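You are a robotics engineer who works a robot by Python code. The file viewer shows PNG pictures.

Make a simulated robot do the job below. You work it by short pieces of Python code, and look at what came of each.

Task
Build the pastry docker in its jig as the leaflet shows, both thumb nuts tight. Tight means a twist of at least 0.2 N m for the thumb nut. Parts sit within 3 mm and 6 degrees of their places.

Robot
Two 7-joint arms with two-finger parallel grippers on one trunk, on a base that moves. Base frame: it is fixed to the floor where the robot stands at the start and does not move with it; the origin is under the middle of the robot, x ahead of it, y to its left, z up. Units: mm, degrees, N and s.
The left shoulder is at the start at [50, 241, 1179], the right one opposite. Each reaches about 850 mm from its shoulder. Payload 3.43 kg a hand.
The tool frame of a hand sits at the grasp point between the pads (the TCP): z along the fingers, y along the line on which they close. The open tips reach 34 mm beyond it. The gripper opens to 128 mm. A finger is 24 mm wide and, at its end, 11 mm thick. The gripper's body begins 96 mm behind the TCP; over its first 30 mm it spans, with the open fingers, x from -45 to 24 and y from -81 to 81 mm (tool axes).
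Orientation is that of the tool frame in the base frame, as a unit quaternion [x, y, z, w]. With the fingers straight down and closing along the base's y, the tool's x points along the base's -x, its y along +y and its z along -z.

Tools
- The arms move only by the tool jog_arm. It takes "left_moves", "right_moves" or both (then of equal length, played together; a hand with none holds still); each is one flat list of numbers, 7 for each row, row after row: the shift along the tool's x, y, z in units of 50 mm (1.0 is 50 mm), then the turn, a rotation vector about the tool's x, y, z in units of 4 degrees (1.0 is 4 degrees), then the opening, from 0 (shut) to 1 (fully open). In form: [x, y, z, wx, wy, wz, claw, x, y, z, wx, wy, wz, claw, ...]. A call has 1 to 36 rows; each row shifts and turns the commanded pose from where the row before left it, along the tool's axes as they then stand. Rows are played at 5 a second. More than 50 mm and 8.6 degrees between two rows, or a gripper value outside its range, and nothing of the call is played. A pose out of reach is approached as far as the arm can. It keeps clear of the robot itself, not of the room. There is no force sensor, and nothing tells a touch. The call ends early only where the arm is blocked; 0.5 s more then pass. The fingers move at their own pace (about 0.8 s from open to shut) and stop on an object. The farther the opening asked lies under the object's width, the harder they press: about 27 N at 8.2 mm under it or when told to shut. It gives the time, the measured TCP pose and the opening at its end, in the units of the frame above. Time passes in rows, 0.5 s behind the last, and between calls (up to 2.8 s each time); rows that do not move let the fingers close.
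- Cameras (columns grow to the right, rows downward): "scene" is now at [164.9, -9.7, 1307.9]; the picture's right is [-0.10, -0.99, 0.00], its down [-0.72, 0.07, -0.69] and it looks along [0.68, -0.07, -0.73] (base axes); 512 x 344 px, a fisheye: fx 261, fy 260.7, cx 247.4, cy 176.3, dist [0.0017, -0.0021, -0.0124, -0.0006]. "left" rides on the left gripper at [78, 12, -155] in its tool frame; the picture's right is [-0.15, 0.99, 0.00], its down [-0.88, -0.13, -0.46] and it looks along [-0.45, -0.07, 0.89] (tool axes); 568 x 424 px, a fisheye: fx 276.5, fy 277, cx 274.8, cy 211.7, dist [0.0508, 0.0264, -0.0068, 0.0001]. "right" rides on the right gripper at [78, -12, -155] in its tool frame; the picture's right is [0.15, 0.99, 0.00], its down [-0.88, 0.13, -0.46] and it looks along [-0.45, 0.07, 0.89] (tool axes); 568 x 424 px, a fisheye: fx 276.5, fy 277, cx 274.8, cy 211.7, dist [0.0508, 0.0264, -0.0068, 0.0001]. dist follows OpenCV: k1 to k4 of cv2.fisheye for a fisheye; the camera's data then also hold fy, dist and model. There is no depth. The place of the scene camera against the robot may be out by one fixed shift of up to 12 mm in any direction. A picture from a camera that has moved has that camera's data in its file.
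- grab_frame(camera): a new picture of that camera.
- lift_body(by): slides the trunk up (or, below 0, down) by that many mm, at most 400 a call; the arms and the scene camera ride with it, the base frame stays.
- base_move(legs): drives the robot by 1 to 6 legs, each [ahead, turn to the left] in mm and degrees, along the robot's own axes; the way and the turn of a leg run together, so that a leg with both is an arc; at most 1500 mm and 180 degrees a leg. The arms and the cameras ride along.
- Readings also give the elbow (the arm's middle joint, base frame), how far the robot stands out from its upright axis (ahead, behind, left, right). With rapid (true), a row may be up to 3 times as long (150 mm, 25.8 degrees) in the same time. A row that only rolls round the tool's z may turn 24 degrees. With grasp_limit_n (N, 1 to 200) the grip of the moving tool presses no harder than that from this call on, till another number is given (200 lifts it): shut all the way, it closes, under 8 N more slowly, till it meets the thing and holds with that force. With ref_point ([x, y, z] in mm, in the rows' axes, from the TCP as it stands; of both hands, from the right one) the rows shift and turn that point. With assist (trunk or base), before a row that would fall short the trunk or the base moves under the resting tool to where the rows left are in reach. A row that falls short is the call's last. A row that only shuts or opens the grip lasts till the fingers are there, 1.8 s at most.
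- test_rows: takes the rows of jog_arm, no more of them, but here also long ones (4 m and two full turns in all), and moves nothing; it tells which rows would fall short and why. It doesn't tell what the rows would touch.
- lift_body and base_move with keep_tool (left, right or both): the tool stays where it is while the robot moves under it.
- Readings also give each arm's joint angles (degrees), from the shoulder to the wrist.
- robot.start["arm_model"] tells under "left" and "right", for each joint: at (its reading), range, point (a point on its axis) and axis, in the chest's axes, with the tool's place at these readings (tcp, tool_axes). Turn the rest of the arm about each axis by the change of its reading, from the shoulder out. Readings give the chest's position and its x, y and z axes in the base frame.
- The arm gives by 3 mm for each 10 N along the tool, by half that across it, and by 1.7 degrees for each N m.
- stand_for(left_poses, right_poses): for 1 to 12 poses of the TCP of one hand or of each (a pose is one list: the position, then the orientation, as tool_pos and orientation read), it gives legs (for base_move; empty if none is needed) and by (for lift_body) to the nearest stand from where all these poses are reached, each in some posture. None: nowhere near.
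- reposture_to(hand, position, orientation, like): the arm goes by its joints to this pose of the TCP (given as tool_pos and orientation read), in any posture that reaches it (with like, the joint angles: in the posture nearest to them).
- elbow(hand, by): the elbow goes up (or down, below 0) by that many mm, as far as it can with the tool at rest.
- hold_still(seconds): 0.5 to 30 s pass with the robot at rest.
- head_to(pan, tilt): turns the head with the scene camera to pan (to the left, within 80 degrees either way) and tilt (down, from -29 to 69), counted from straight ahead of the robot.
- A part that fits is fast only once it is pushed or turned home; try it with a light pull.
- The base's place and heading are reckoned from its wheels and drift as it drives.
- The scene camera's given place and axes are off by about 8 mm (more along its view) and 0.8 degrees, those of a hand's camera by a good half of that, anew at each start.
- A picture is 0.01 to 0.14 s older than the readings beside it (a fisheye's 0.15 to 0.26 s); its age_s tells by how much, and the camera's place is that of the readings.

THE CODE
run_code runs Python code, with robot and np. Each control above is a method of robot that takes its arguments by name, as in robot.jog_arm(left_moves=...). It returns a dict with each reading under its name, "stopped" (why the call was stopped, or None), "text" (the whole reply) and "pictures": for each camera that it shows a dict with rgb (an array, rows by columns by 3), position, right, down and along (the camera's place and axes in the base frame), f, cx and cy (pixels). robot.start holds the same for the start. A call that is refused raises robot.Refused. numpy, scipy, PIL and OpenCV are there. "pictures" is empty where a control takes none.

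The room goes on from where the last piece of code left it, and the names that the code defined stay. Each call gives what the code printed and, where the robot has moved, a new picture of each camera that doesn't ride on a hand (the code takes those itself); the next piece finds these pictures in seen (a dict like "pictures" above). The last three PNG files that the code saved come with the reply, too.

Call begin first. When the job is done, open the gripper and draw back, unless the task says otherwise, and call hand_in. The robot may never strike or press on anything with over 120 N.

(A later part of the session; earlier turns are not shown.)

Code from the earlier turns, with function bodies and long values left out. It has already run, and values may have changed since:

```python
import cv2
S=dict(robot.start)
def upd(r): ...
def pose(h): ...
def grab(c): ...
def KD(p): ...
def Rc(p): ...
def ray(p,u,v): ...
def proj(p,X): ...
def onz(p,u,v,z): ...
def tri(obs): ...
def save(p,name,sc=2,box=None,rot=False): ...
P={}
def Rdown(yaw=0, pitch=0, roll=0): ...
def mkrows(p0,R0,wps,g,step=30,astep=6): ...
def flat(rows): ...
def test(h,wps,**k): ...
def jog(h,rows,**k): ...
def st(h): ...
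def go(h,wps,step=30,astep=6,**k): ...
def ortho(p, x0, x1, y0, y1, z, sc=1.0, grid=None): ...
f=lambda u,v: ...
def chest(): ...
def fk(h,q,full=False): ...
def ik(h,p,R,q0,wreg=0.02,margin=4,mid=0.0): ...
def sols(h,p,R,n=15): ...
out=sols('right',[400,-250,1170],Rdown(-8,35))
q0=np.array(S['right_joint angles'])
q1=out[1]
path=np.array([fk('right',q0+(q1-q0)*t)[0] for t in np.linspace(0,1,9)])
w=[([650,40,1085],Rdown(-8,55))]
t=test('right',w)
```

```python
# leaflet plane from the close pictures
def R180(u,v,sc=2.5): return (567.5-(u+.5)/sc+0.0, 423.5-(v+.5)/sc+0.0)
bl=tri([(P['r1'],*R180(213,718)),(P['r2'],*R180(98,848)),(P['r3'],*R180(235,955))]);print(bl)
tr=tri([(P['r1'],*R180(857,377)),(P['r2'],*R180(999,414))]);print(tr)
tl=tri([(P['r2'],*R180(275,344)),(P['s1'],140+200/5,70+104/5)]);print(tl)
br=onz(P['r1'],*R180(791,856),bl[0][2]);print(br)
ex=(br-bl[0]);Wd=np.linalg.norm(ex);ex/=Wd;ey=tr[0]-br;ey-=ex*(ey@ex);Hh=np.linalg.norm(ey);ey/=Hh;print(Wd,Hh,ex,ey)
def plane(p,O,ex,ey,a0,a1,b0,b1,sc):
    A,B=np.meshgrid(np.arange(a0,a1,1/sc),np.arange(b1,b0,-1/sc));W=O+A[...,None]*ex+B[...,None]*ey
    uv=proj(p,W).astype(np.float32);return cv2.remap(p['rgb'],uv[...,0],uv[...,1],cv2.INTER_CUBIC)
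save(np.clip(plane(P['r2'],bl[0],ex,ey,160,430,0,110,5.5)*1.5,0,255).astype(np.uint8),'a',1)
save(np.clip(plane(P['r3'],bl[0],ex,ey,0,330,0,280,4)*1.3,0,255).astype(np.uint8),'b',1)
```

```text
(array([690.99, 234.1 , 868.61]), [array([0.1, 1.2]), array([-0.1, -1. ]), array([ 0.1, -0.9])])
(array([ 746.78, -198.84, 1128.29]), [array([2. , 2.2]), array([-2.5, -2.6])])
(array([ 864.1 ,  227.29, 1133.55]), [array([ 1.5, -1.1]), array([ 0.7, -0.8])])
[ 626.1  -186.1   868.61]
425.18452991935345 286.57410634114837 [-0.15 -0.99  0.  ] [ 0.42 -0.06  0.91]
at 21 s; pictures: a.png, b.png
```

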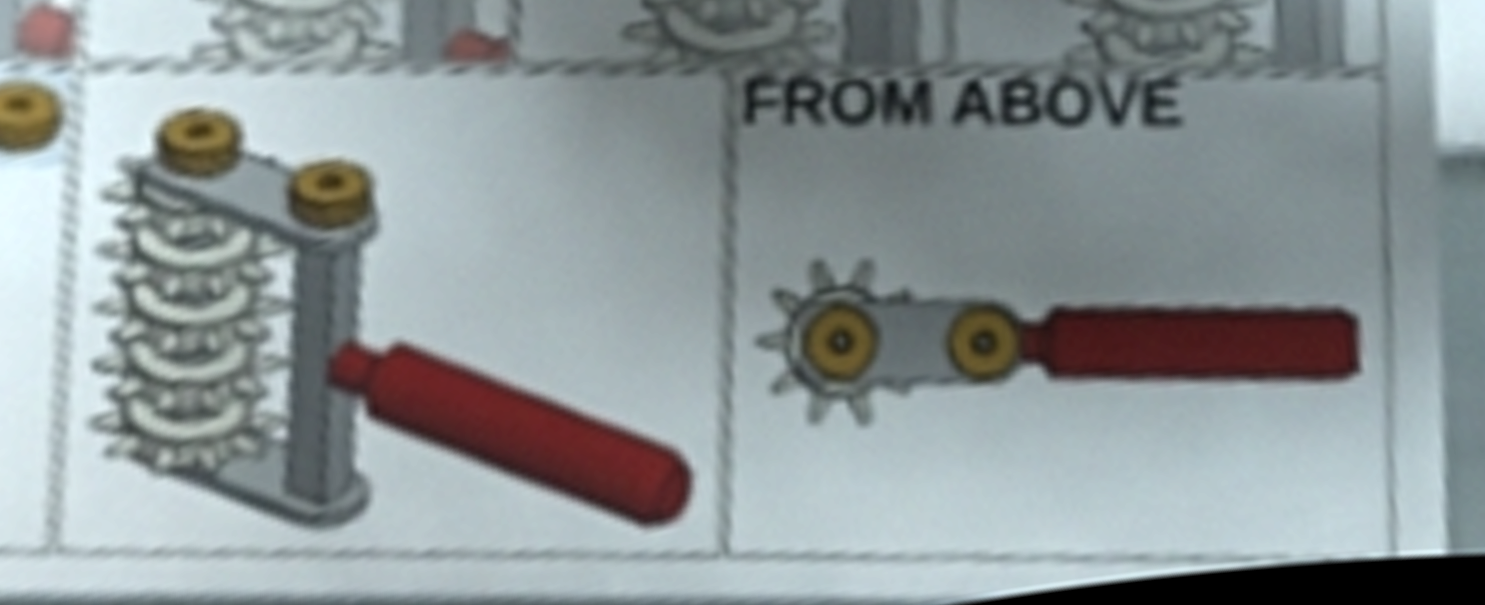

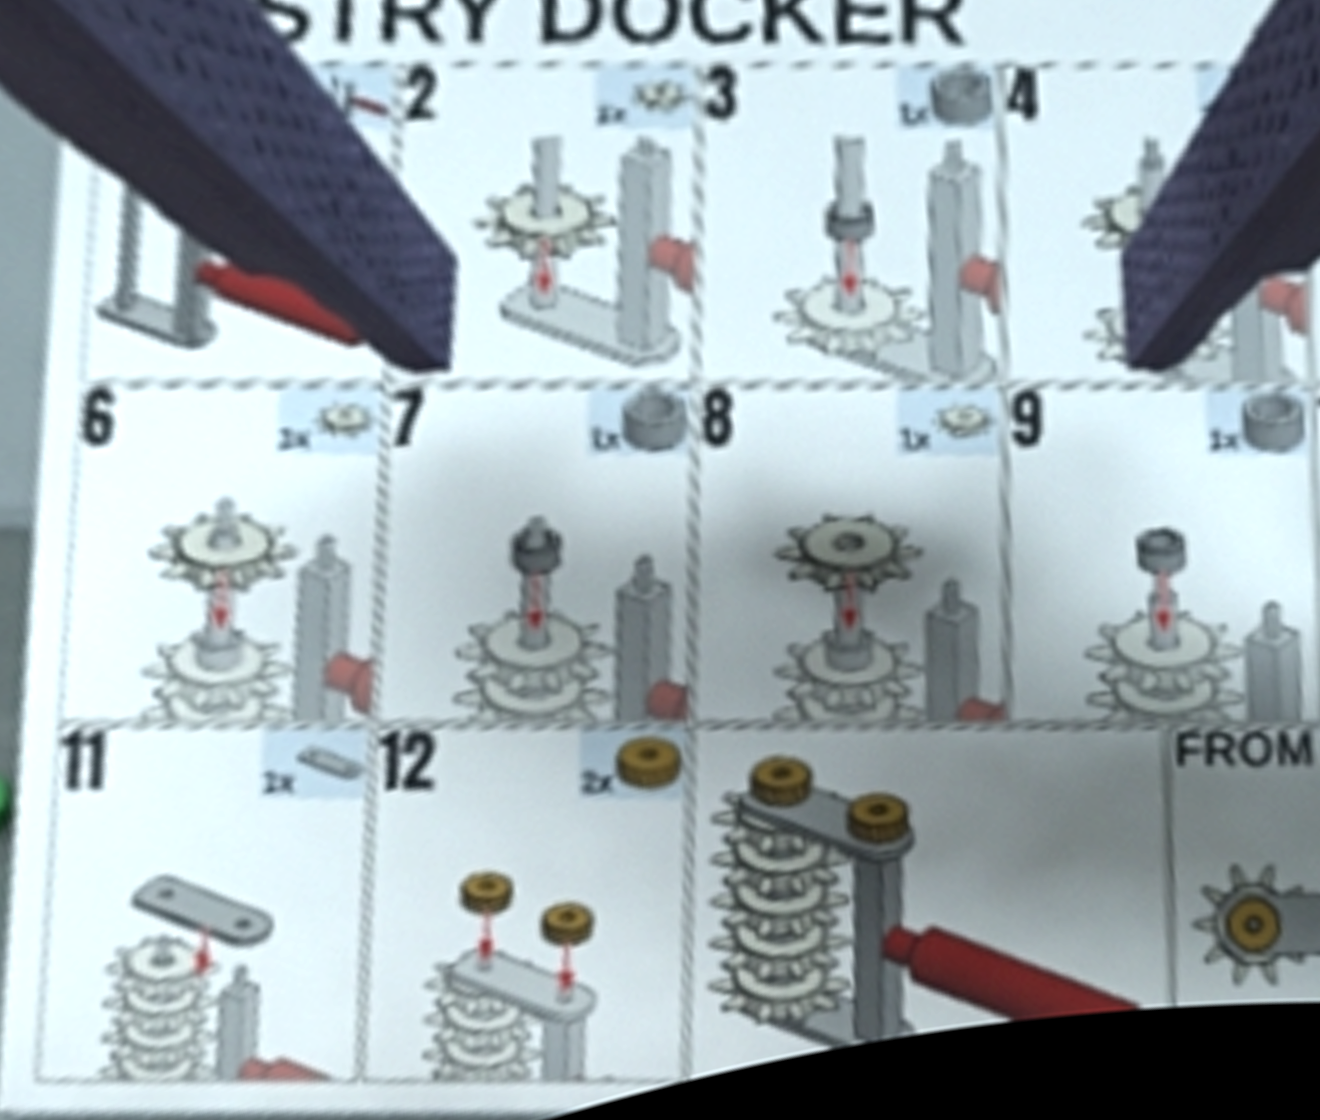

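```python
w=[([665,130,1085],Rdown(0,45))]
t=test('right',w);print(t)
if 'every row' in t:
    go('right',w);P['r4']=grab('right'); save(P['r4'],'a',2.5,rot=True)
    save(np.clip(plane(P['r4'],bl[0],ex,ey,0,270,0,110,5.5)*1.3,0,255).astype(np.uint8),'b',1)
```

```text
right hand would fall short: row 2 (row 2: the arm would meet the robot's body; short by 7.0 mm and 1.0 degrees; no clear posture reaches the last pose from here; it does with the base 100.0 mm ahead and 0.0 to the left; it does with the tool turned by [11.0, 0.0, 11.0] degrees about the base axes; with assist the robot looks for a place from which the rows are in reach)
at 21 s; pictures: scene
```

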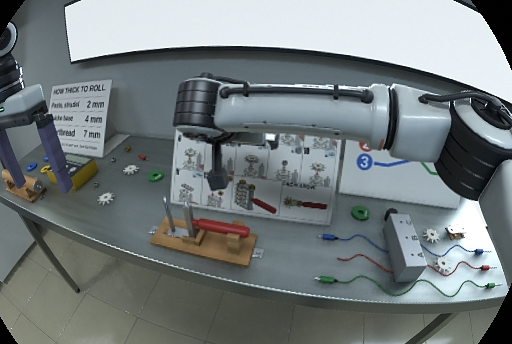

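```python
w=[([660,130,1075],Rdown(15,45))]
t=test('right',w);print(t)
if 'every row' in t:
    go('right',w);P['r4']=grab('right'); save(P['r4'],'a',2.5,rot=True)
    save(np.clip(plane(P['r4'],bl[0],ex,ey,0,270,0,110,5.5)*1.3,0,255).astype(np.uint8),'b',1)
```

```text
every row is in reach
right pos [ 658.4  129.8 1074. ] x [-0.683, -0.187, -0.706] z [0.682, 0.185, -0.708] w 128.0 q [100.9, -8.7, -94.6, 55.4, 66.0, -63.0, 57.2] elb [347.9, -173.7, 1231.5] t 22.9
at 23 s; pictures: scene, a.png, b.png
```

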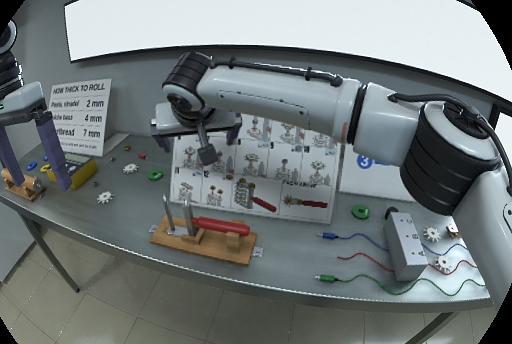

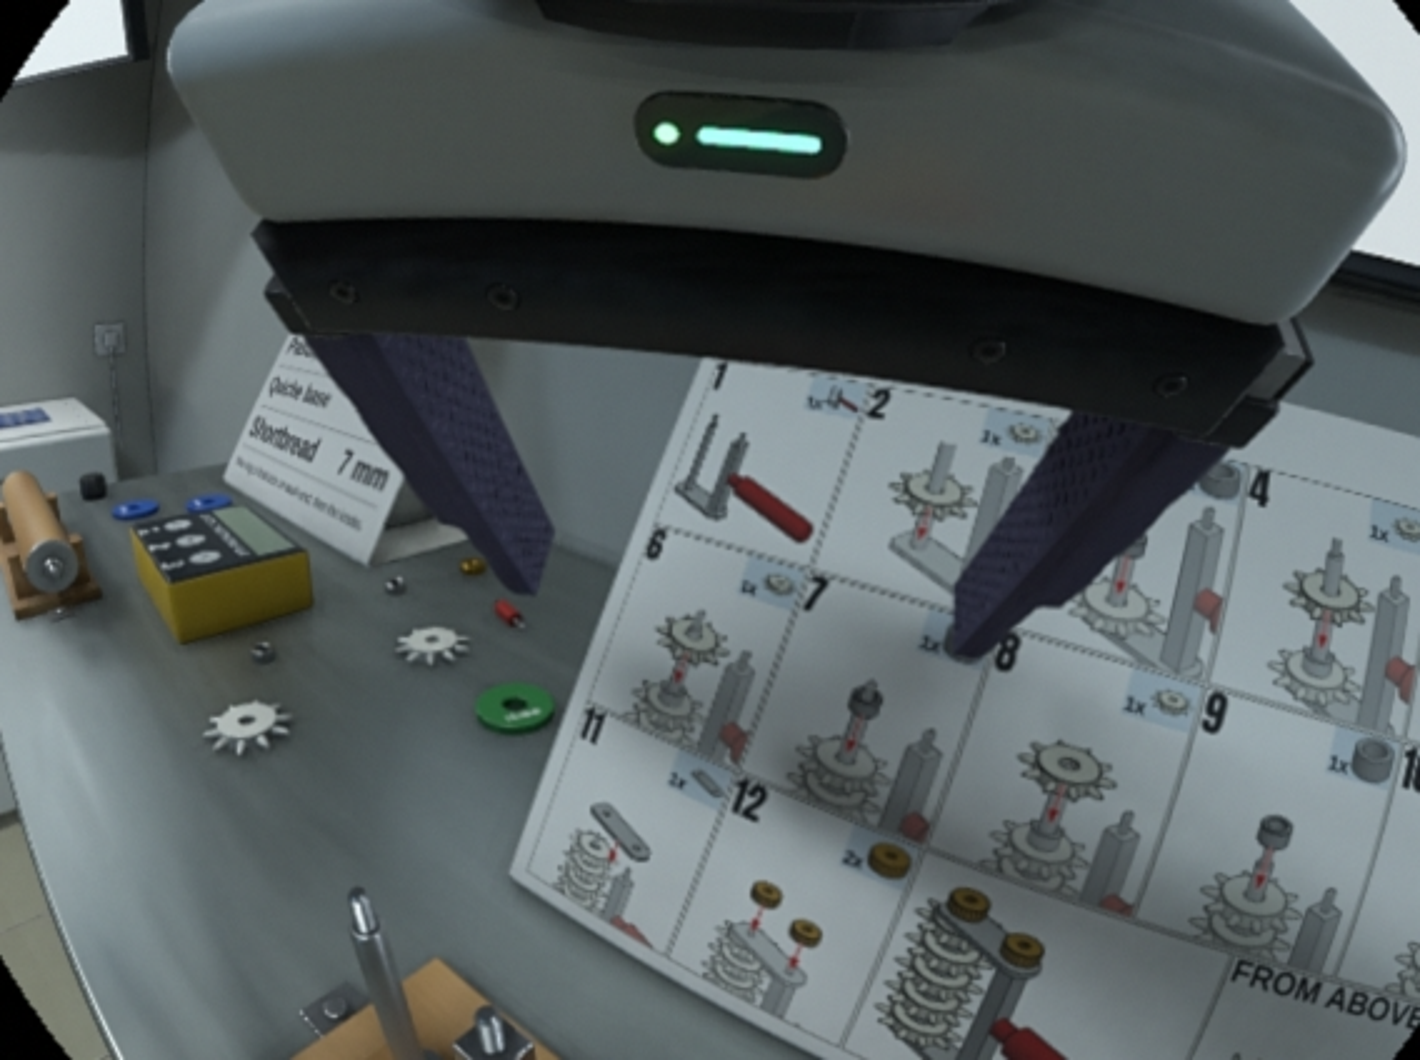

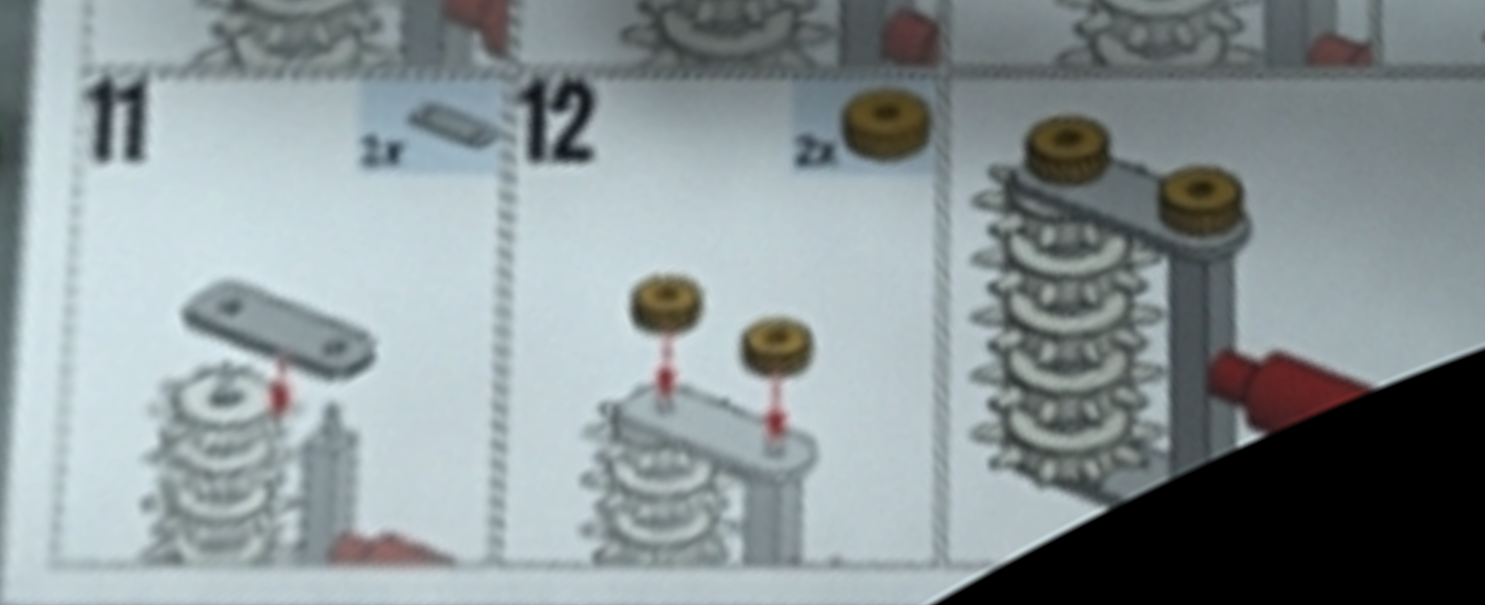

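```python
ax=tri([(P['r1'],*R180(104,703)),(P['r3'],*R180(63,930)),(P['r4'],*R180(357,893))]);print('axle top',ax)
po=tri([(P['r1'],*R180(165,730)),(P['r3'],*R180(210,1021)),(P['r4'],*R180(487,1012))]);print('post top',po)
print('wheel A',tri([(P['r1'],*R180(25,678)),(P['r4'],*R180(247,720))]))
print('wheel B',tri([(P['r1'],*R180(148,588)),(P['r3'],*R180(129,730)),(P['r4'],*R180(432,640))]))
for n,u,v in [('wA',247,720),('wB',432,640),('sA',263,648),('sB',395,581),('nut',472,563),('red',508,612),('green',515,704)]:
    print(n,onz(P['r4'],*R180(u,v),878))
for n,u,v in [('wC',1229,884),('wD',1293,1014),('plate',1322,853)]:
    print(n,onz(P['r1'],*R180(u,v),878))
print('nut2',onz(P['h0'],851/2.5,322/2.5,878))
```

```text
axle top (array([587.05, 204.16, 971.05]), [array([0.3, 1.9]), array([-0.6, -5.9]), array([0.1, 1.8])])
post top (array([576.88, 149.63, 971.53]), [array([-0.1,  1.7]), array([-0.6, -5.9]), array([0.6, 2.1])])
wheel A (array([710.94, 485.74, 843.03]), [array([ 0.1, -0. ]), array([-0.2, -0.1])])
wheel B (array([828.16, 408.74, 882.41]), [array([0.4, 1.2]), array([-0.4, -1.6]), array([ 0.1, -0.2])])
wA [685.56 436.04 878.  ]
wB [834.6  415.05 878.  ]
sA [746.68 506.71 878.  ]
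sB [893.75 518.08 878.  ]
nut [968.35 491.47 878.  ]
red [906.44 398.58 878.  ]
green [802.88 312.14 878.  ]
wC [ 574.28 -471.75  878.  ]
wD [ 478.41 -461.12  878.  ]
plate [ 585.19 -573.6   878.  ]
nut2 [903.55 288.08 878.  ]
at 23 s; pictures: none, as the robot has not moved
```

```python
w=[([600,130,1075],Rdown(15,25)),([575,170,1040],Rdown(15,5))]
t=test('right',w);print(t)
if 'every row' in t:
    go('right',w)
    for i in range(4):
        upd(robot.hold_still(seconds=0.5));st('right');print(fk('right',S['right_joint angles'])[0],S['chest position'],S['robot x, y, heading'])
    for i in range(3):
        jog('right',[[0,0,0,0,0,0,1]]);st('right')
    P['r5']=grab('right'); save(P['r5'],'a',2.5,rot=True)
```

```text
right hand would fall short: row 4, 5, 6 (row 4: the arm would meet the robot's body; short by 14.0 mm and 5.0 degrees; no clear posture reaches the last pose from here; it does with the base 200.0 mm ahead and 0.0 to the left; it does with the tool turned by [26.0, -15.0, 2.0] degrees about the base axes; with assist the robot looks for a place from which the rows are in reach)
at 23 s; pictures: scene
```

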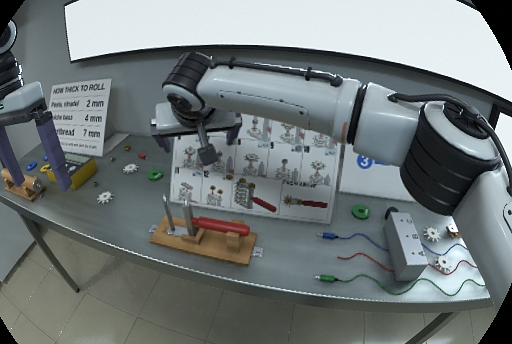

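```python
w=[([600,0,1110],Rdown(0,45)),([520,-250,1130],Rdown(-8,30)),([540,-450,1100],Rdown(-8,20))]
t=test('right',w);print(t)
if 'every row' in t:
    go('right',w)
    for i in range(4):
        upd(robot.hold_still(seconds=0.5));st('right');print(fk('right',S['right_joint angles'])[0],S['chest position'],S['robot x, y, heading'])
    for i in range(3):
        jog('right',[[0,0,0,0,0,0,1]]);st('right')
    P['r5']=grab('right'); save(P['r5'],'a',2.5,rot=True)
```

```text
every row is in reach
right pos [ 538.4 -450.4 1098.9] x [-0.929, 0.136, -0.345] z [0.342, -0.043, -0.939] w 128.0 q [110.6, 66.8, -91.9, 85.3, 88.0, -89.5, 26.4] elb [181.0, -519.2, 1226.6] t 27.6
right pos [ 537.8 -451.6 1098.3] x [-0.93, 0.134, -0.343] z [0.34, -0.046, -0.939] w 128.0 q [110.6, 66.7, -92.0, 85.5, 87.8, -89.5, 26.5] elb [181.0, -519.2, 1226.6] t 28.1
[ 537.03 -451.47 1098.61] [-1.0, -0.1, 1178.9] [0.5, 0.6, 0.0]
right pos [ 537.9 -451.5 1098.4] x [-0.93, 0.134, -0.343] z [0.34, -0.046, -0.939] w 128.0 q [110.6, 66.7, -92.0, 85.5, 87.8, -89.5, 26.6] elb [181.0, -519.2, 1226.6] t 28.6
[ 537.03 -451.47 1098.61] [-1.0, -0.1, 1178.9] [0.5, 0.6, 0.0]
right pos [ 537.9 -451.5 1098.4] x [-0.93, 0.134, -0.343] z [0.34, -0.046, -0.939] w 128.0 q [110.6, 66.7, -92.0, 85.5, 87.8, -89.5, 26.6] elb [181.0, -519.2, 1226.6] t 29.1
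[ 537.03 -451.47 1098.61] [-1.0, -0.1, 1178.9] [0.5, 0.6, 0.0]
right pos [ 537.9 -451.5 1098.4] x [-0.93, 0.134, -0.343] z [0.34, -0.046, -0.939] w 128.0 q [110.6, 66.7, -92.0, 85.5, 87.8, -89.5, 26.6] elb [181.0, -519.2, 1226.6] t 29.6
[ 537.03 -451.47 1098.61] [-1.0, -0.1, 1178.9] [0.5, 0.6, 0.0]
right pos [ 537.9 -451.5 1098.4] x [-0.93, 0.134, -0.343] z [0.34, -0.046, -0.939] w 128.0 q [110.6, 66.7, -92.0, 85.5, 87.8, -89.5, 26.6] elb [181.0, -519.2, 1226.6] t 29.9
right pos [ 537.9 -451.5 1098.4] x [-0.93, 0.134, -0.343] z [0.34, -0.046, -0.939] w 128.0 q [110.6, 66.7, -92.0, 85.5, 87.8, -89.5, 26.6] elb [181.0, -519.2, 1226.6] t 30.2
right pos [ 537.9 -451.5 1098.4] x [-0.93, 0.134, -0.343] z [0.34, -0.046, -0.939] w 128.0 q [110.6, 66.7, -92.0, 85.5, 87.8, -89.5, 26.6] elb [181.0, -519.2, 1226.6] t 30.5
at 31 s; pictures: scene, a.png
```

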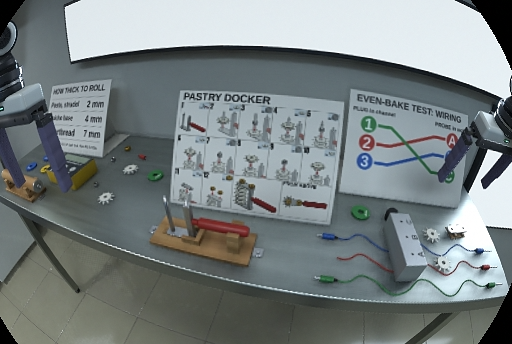

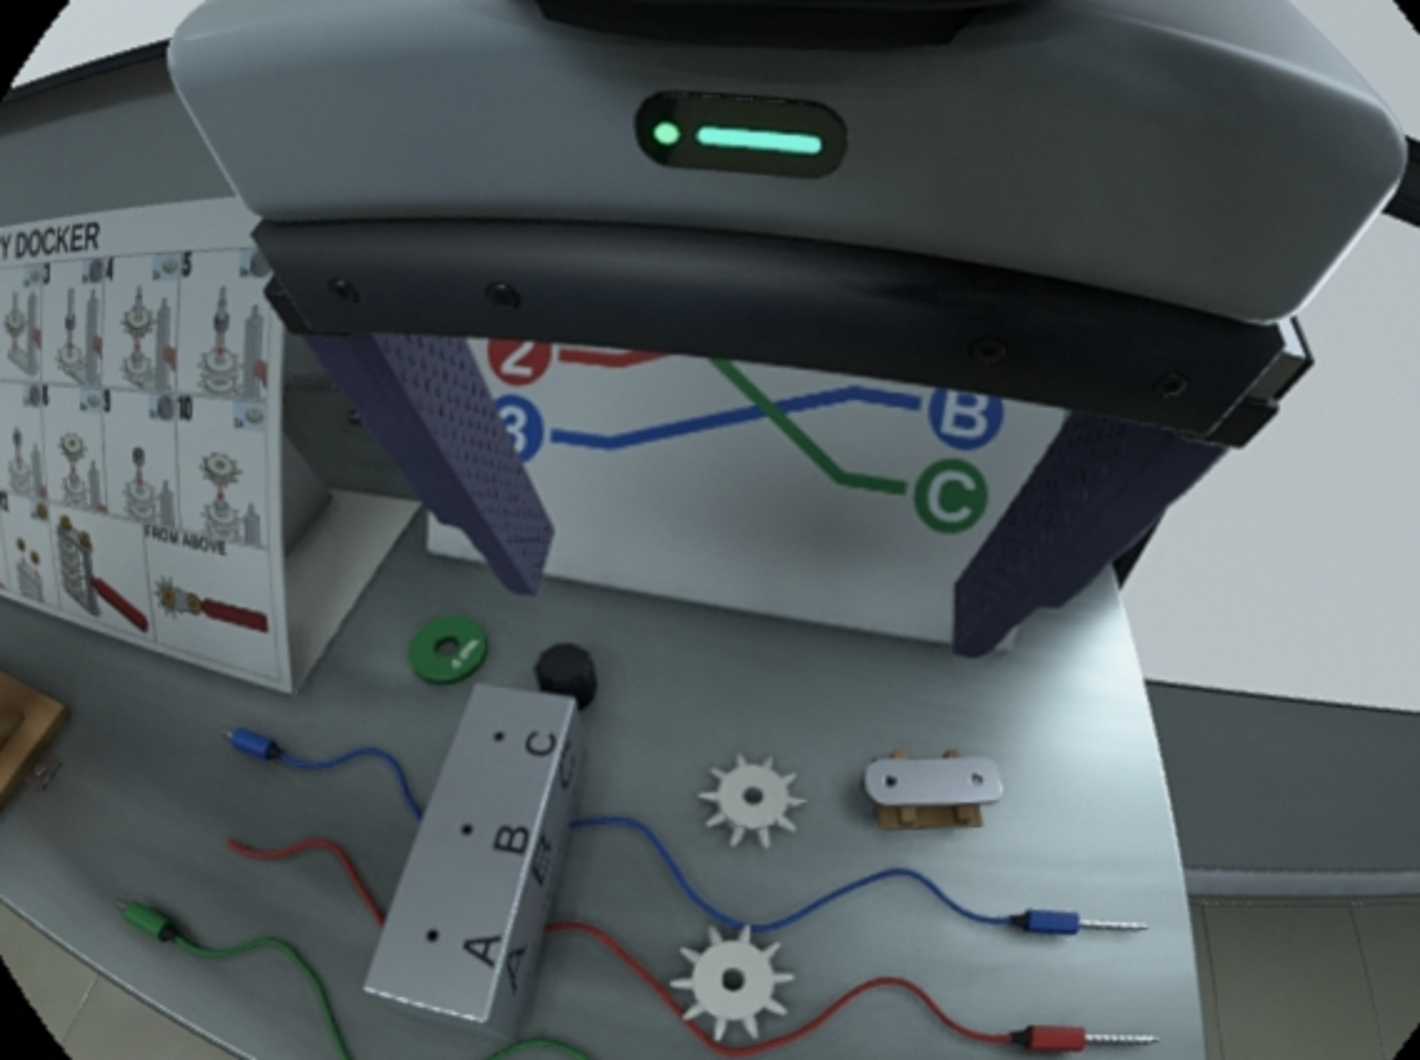

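```python
save(P['r5'],'a',8,(130,70,300,140),rot=True)
print('hidden?',onz(P['r5'],*R180(355,415),878))
w=[([480,-380,1220],Rdown(-8,40))]
print(test('right',w));go('right',w)
w=[([480,380,1220],Rdown(0,40))]
print(test('left',w));go('left',w)
print(S['stands out'])
```

```text
hidden? [ 916.52 -111.02  878.  ]
every row is in reach
right pos [ 480.8 -379.6 1220.8] x [-0.756, 0.107, -0.646] z [0.64, -0.092, -0.763] w 128.0 q [122.3, 72.6, -83.0, 111.8, 83.5, -93.9, 45.1] elb [142.8, -530.9, 1242.5] t 32.2
every row is in reach
left pos [ 477.1  380.  1220.6] x [-0.766, -0.001, -0.643] z [0.643, -0.004, -0.766] w 127.9 q [125.3, 75.6, -86.0, 110.5, 89.0, -89.7, 34.8] elb [128.5, 533.5, 1238.2] t 34.0
[522.0, 280.0, 599.0, 595.0]
at 34 s; pictures: scene, a.png
```

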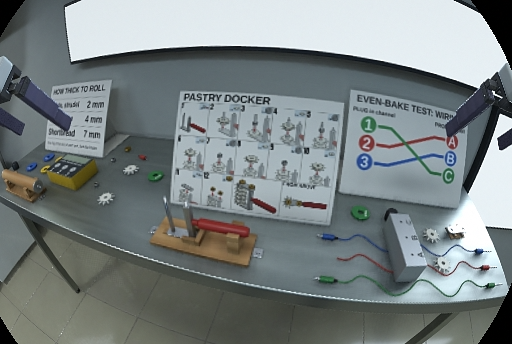

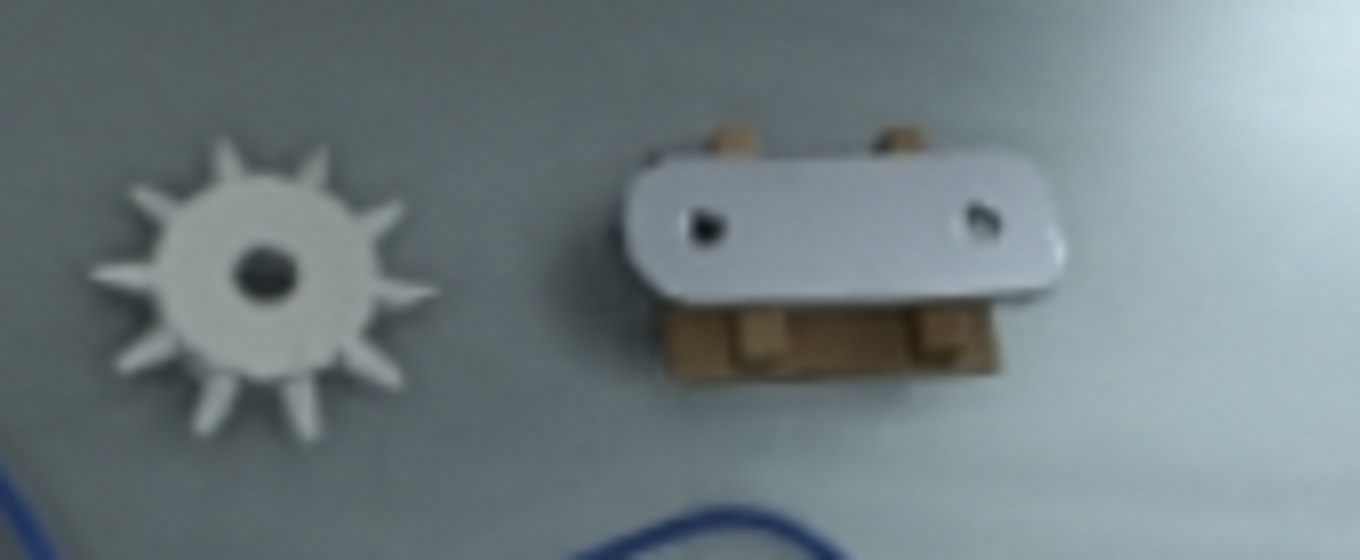

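```python
r=upd(robot.base_move(legs=[[0,-9],[200,0]]));print(r['text'])
upd(robot.lift_body(by=45));
upd(robot.head_to(pan=0,tilt=40));print(S['text'])
P['s2']=grab('scene');save(P['s2'],'a',2.5)
```

```text
time_s: 36.5
left_tool_pos: [729.7, 267.7, 1220.1]
left_orientation: [0.077, 0.937, -0.03, 0.34]
left_grip_width: 127.9
left_joint angles: [125.2, 75.5, -85.9, 110.4, 89.0, -89.8, 34.7]
left_elbow: [410.6, 478.5, 1236.4]
right_tool_pos: [614.1, -483.2, 1219.7]
right_orientation: [0.141, 0.929, -0.053, 0.339]
right_grip_width: 128.0
right_joint angles: [122.3, 72.6, -83.0, 111.7, 83.6, -93.9, 45.0]
right_elbow: [256.4, -582.3, 1242.2]
trunk travel left (down, up): [-351.0, 50.0]
robot x, y, heading: [197.8, -33.8, -9.1]
stands out: [522.0, 280.0, 599.0, 595.0]
chest position: [199.5, -31.6, 1180.2]
chest axes: [[0.9874, -0.1583, -0.0004], [0.1583, 0.9874, 0.0], [0.0004, -0.0001, 1.0]]
head pan, tilt: [3.0, 35.0]
time_s: 38.5
left_tool_pos: [731.2, 267.4, 1264.6]
left_orientation: [0.077, 0.937, -0.03, 0.34]
left_grip_width: 127.9
left_joint angles: [126.7, 75.3, -87.3, 110.0, 89.4, -89.7, 34.6]
left_elbow: [408.1, 478.2, 1278.9]
right_tool_pos: [614.4, -482.8, 1265.2]
right_orientation: [0.141, 0.928, -0.052, 0.34]
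right_grip_width: 128.0
right_joint angles: [123.6, 72.3, -84.1, 111.3, 84.0, -93.9, 44.9]
right_elbow: [255.8, -576.8, 1285.6]
trunk travel left (down, up): [-396.0, 5.0]
robot x, y, heading: [198.3, -33.9, -9.1]
stands out: [522.0, 280.0, 598.0, 594.0]
chest position: [198.4, -31.3, 1222.5]
chest axes: [[0.9874, -0.1583, 0.0], [0.1583, 0.9874, 0.0], [0.0, 0.0, 1.0]]
head pan, tilt: [0.0, 40.0]
at 39 s; pictures: scene, a.png
```

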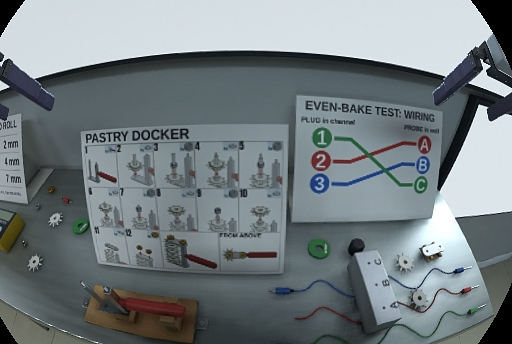

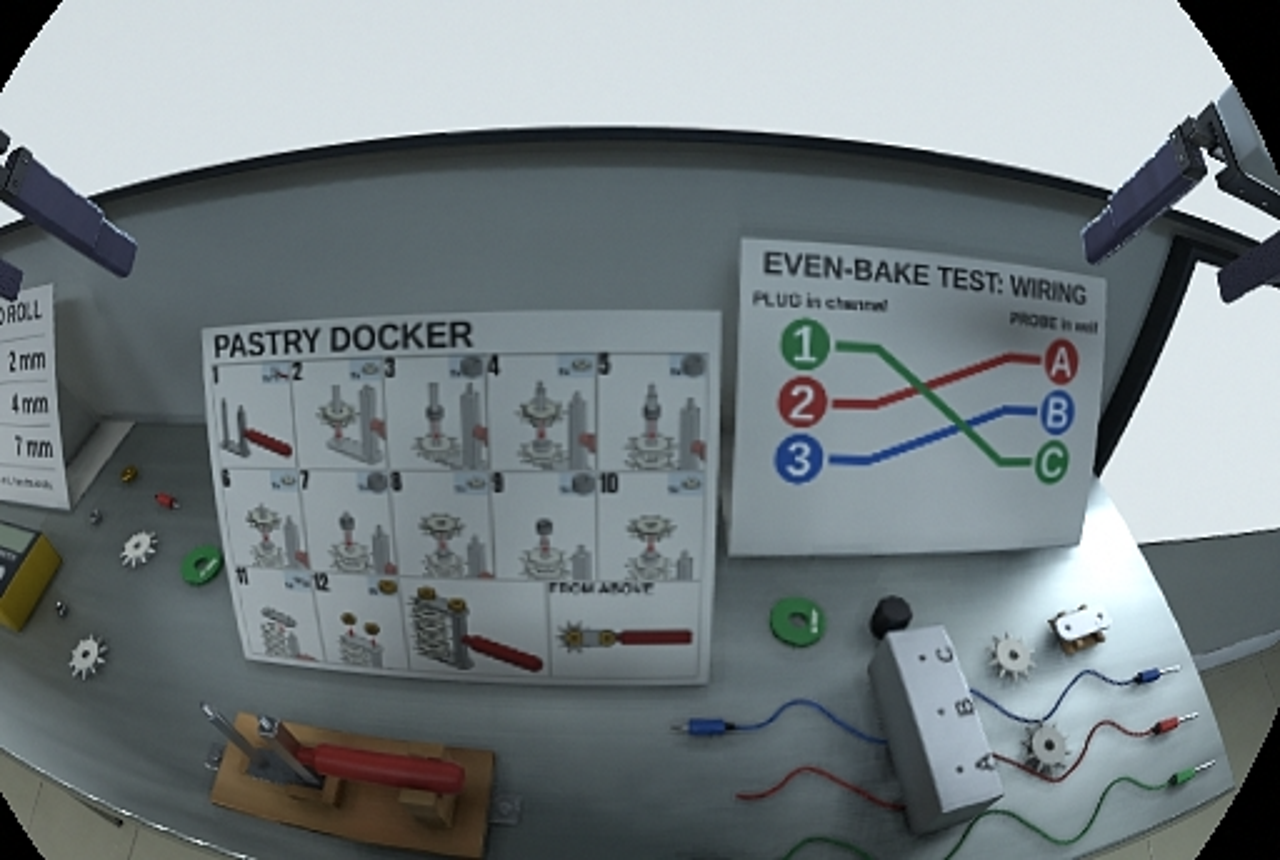

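```python
print('back edge',onz(P['s2'],165/2.5,422/2.5,870))
upd(robot.head_to(pan=0,tilt=69));P['s3']=grab('scene');save(P['s3'],'a',2)
for tgt,R in [([960,200,1200],Rdown(-45,45)),([940,250,1180],Rdown(-55,45)),([920,280,1150],Rdown(-65,45))]:
    print(tgt,test('left',[([850,300,1250],Rdown(-30,45)),(tgt,R)]))
```

```text
back edge [1097.64  500.54  870.  ]
[960, 200, 1200] every row is in reach
[940, 250, 1180] every row is in reach
[920, 280, 1150] left hand would fall short: row 8 (row 8: the arm is stretched; short by 5.0 mm and 1.0 degrees; no clear posture reaches the last pose from here; it does with the base 100.0 mm ahead and 0.0 to the left; it does with the tool turned by [4.0, -10.0, 11.0] degrees about the base axes; with assist the robot looks for a place from which the rows are in reach)
at 40 s; pictures: scene, a.png
```

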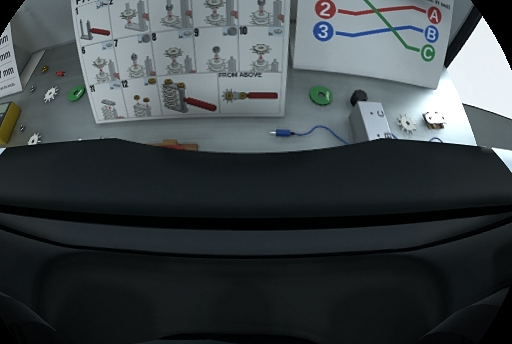

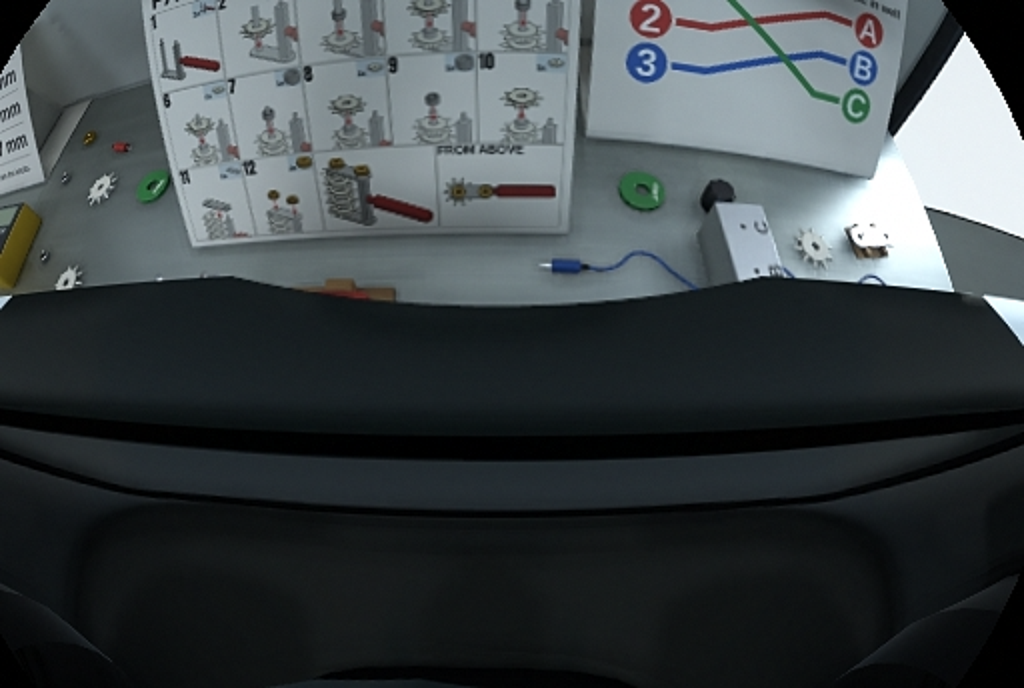

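```python
upd(robot.head_to(pan=15,tilt=42))
w=[([850,280,1260],Rdown(-30,45)),([925,190,1225],Rdown(-50,40))]
t=test('left',w);print(t)
def snap(h,name=None,f='a',sc=2.5,wait=0.5,box=None):
    if wait: upd(robot.hold_still(seconds=wait))
    p=grab(h);p['tp'],p['tR']=pose(h);p['w']=S[h+'_grip_width'];p['q']=list(S[h+'_joint angles']);p['h']=h
    if name:P[name]=p
    if f: save(p,f,sc,box,rot=True)
    return p
if 'every row' in t:
    go('left',w);snap('left','l2')
```

```text
every row is in reach
left pos [ 925.   192.3 1226.4] x [-0.494, 0.582, -0.645] z [0.415, -0.494, -0.764] w 127.9 q [106.9, 40.9, -83.4, 43.7, 109.9, -78.9, -35.5] elb [550.5, 348.4, 1300.1] t 43.4
at 44 s; pictures: scene, a.png
```

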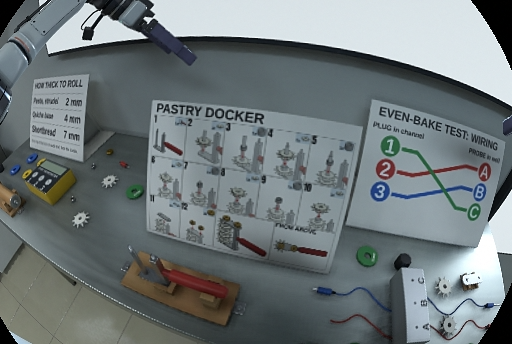

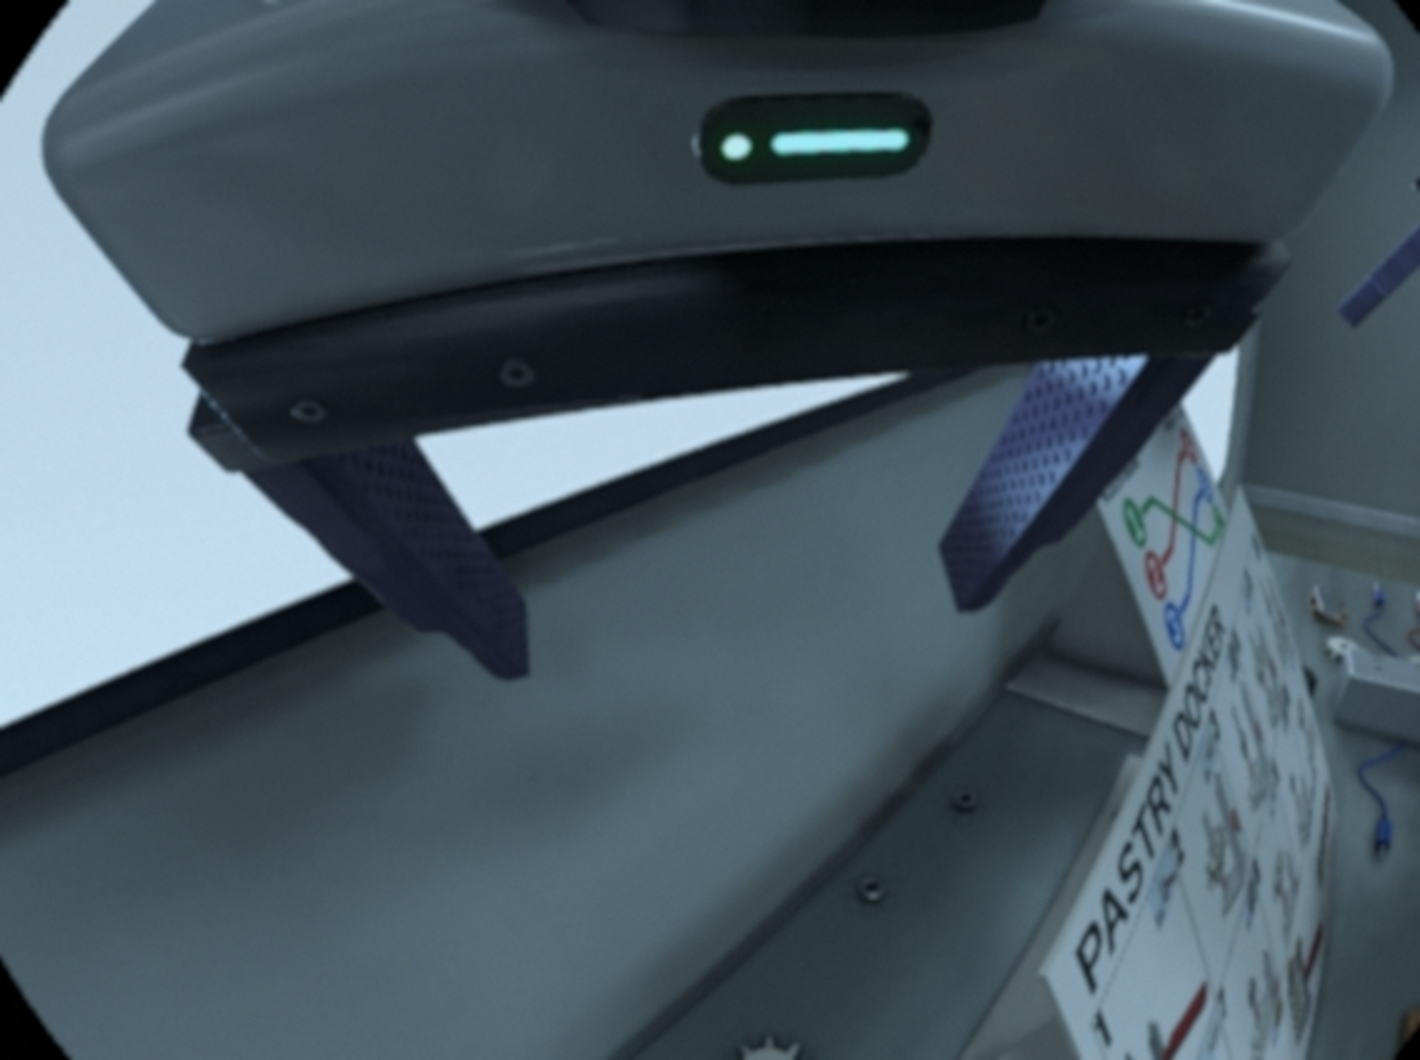

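```python
c9,s9=np.cos(np.radians(9)),np.sin(np.radians(9))
def UV(X): X=np.asarray(X,float);return np.array([X[0]*c9-X[1]*s9,X[0]*s9+X[1]*c9,X[2]])
def XY(u,v,z): return np.array([u*c9+v*s9,-u*s9+v*c9,z])
for n,u,v in [('sC',871,888),('sD',965,799),('wE',770,1060),('wall',800,905),('wall',650,1040),('foot',1128,757),('foot',965,1050),('foot2',1008,687),('foot2',1145,735)]:
    X=onz(P['l2'],*R180(u,v),878 if n[0] in 'sw' and n!='wall' else 870);print(n,X,UV(X))
w=[([900,260,1215],Rdown(-50,28))]
t=test('left',w);print(t)
if 'every row' in t:
    go('left',w);snap('left','l3')
```

```text
sC [954.52  25.82 878.  ] [938.73 174.82 878.  ]
sD [922.67 -87.23 878.  ] [924.95  58.18 878.  ]
wE [949.62 171.29 878.  ] [911.14 317.73 878.  ]
wall [995.35  56.94 870.  ] [974.19 211.94 870.  ]
wall [1021.95  196.22  870.  ] [978.67 353.67 870.  ]
foot [ 802.42 -198.16  870.  ] [823.54 -70.2  870.  ]
foot [851.38 109.98 870.  ] [823.69 241.81 870.  ]
foot2 [ 931.83 -261.07  870.  ] [ 961.2  -112.08  870.  ]
foot2 [ 790.48 -234.68  870.  ] [ 817.46 -108.14  870.  ]
every row is in reach
left pos [ 901.4  260.3 1216. ] x [-0.562, 0.681, -0.47] z [0.303, -0.359, -0.883] w 127.9 q [110.1, 38.3, -86.0, 32.0, 104.6, -92.2, -43.8] elb [554.0, 337.7, 1314.1] t 45.0
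at 45 s; pictures: scene, a.png
```

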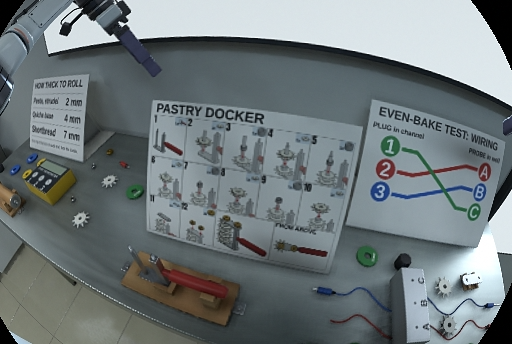

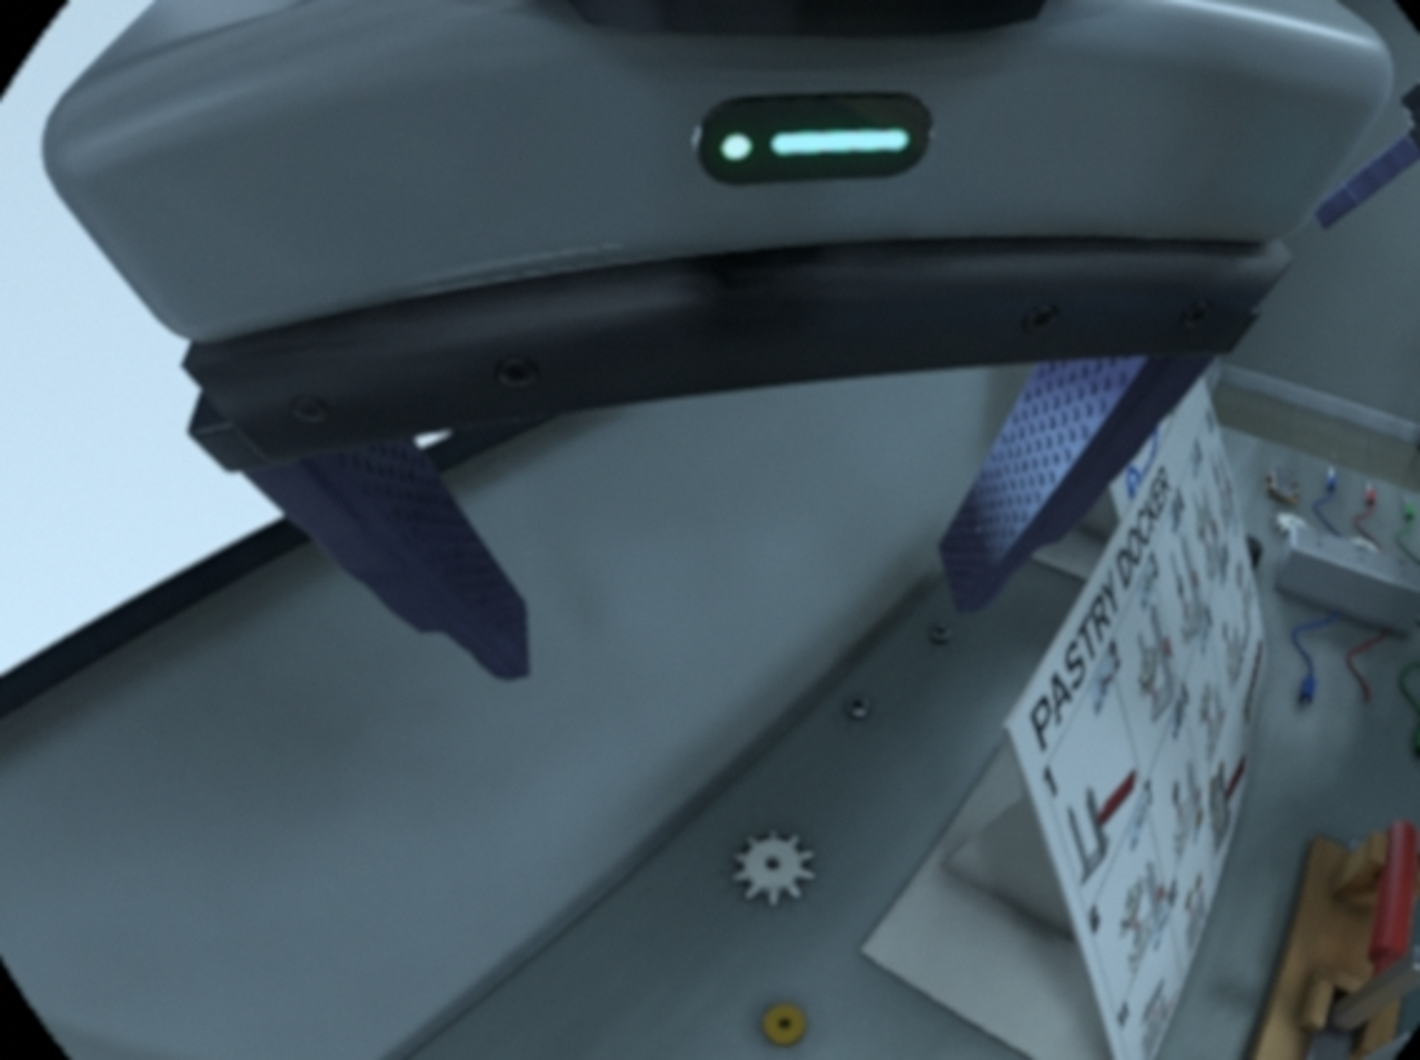

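```python
def T(*a):
    X,e=tri([(P[n],*R180(u,v)) for n,u,v in a]);return X,UV(X),e
print('sC',T(('l2',871,888),('l3',858,707)))
print('sD',T(('l2',965,799),('l3',939,632)))
print('TL',T(('l2',1040,968),('l3',1006,725)))
print('TR',T(('l2',1240,488),('l3',1203,378)))
X,e=tri([(P['l2'],*R180(1040,968)),(P['l3'],*R180(1006,725)),(P['s2'],203/2.5,328/2.5)]);print('TL',X,UV(X),e)
X,e=tri([(P['l2'],*R180(1240,488)),(P['s2'],721/2.5,310/2.5)]);print('TR',X,UV(X),e)
for n,u,v,z in [('sC',858,707,878),('sD',939,632,878),('wE',773,864,878),('nut2',784,1023,878),('foot',861,950,872),('wall',740,750,870),('wall',400,1050,870),('edge',748,762,870),('edge',415,1055,870)]:
    X=onz(P['l3'],*R180(u,v),z);print(n,X,UV(X))
save(P['l3'],'a',6,(200,0,420,200),rot=True)
```

```text
sC (array([972.15, -14.98, 820.17]), array([962.52, 137.28, 820.17]), [array([0.2, 0.1]), array([-0.2, -0.1])])
sD (array([ 936.86, -142.08,  821.38]), array([947.55,   6.23, 821.38]), [array([0.7, 0.1]), array([-0.7, -0.1])])
TL (array([ 828.96,  198.78, 1113.37]), array([ 787.66,  326.01, 1113.37]), [array([0.7, 0. ]), array([-0.6, -0. ])])
TR (array([ 776.99,  -63.01, 1167.41]), array([ 777.28,   59.31, 1167.41]), [array([-2. , -2.8]), array([1.5, 2.6])])
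TL [ 829.22  216.54 1138.03] [ 785.13  343.59 1138.03] [array([ 1.5, -1.7]), array([-0.3,  3.6]), array([-0.5,  0.9])]
TR [ 765.31 -196.52 1133.08] [ 786.63  -74.38 1133.08] [array([0.8, 3.2]), array([-0.9,  3. ])]
sC [954.87  30.38 878.  ] [938.36 179.38 878.  ]
sD [925.05 -82.62 878.  ] [926.59  63.1  878.  ]
wE [945.61 184.8  878.  ] [905.06 330.45 878.  ]
nut2 [884.94 275.7  878.  ] [830.92 410.74 878.  ]
foot [866.74 209.96 872.  ] [823.22 342.96 872.  ]
wall [1020.56  107.59  870.  ] [991.16 265.91 870.  ]
wall [1072.92  428.26  870.  ] [992.72 590.83 870.  ]
edge [1008.96  114.48  870.  ] [978.63 270.9  870.  ]
edge [1062.59  423.7   870.  ] [983.22 584.71 870.  ]
at 45 s; pictures: a.png
```

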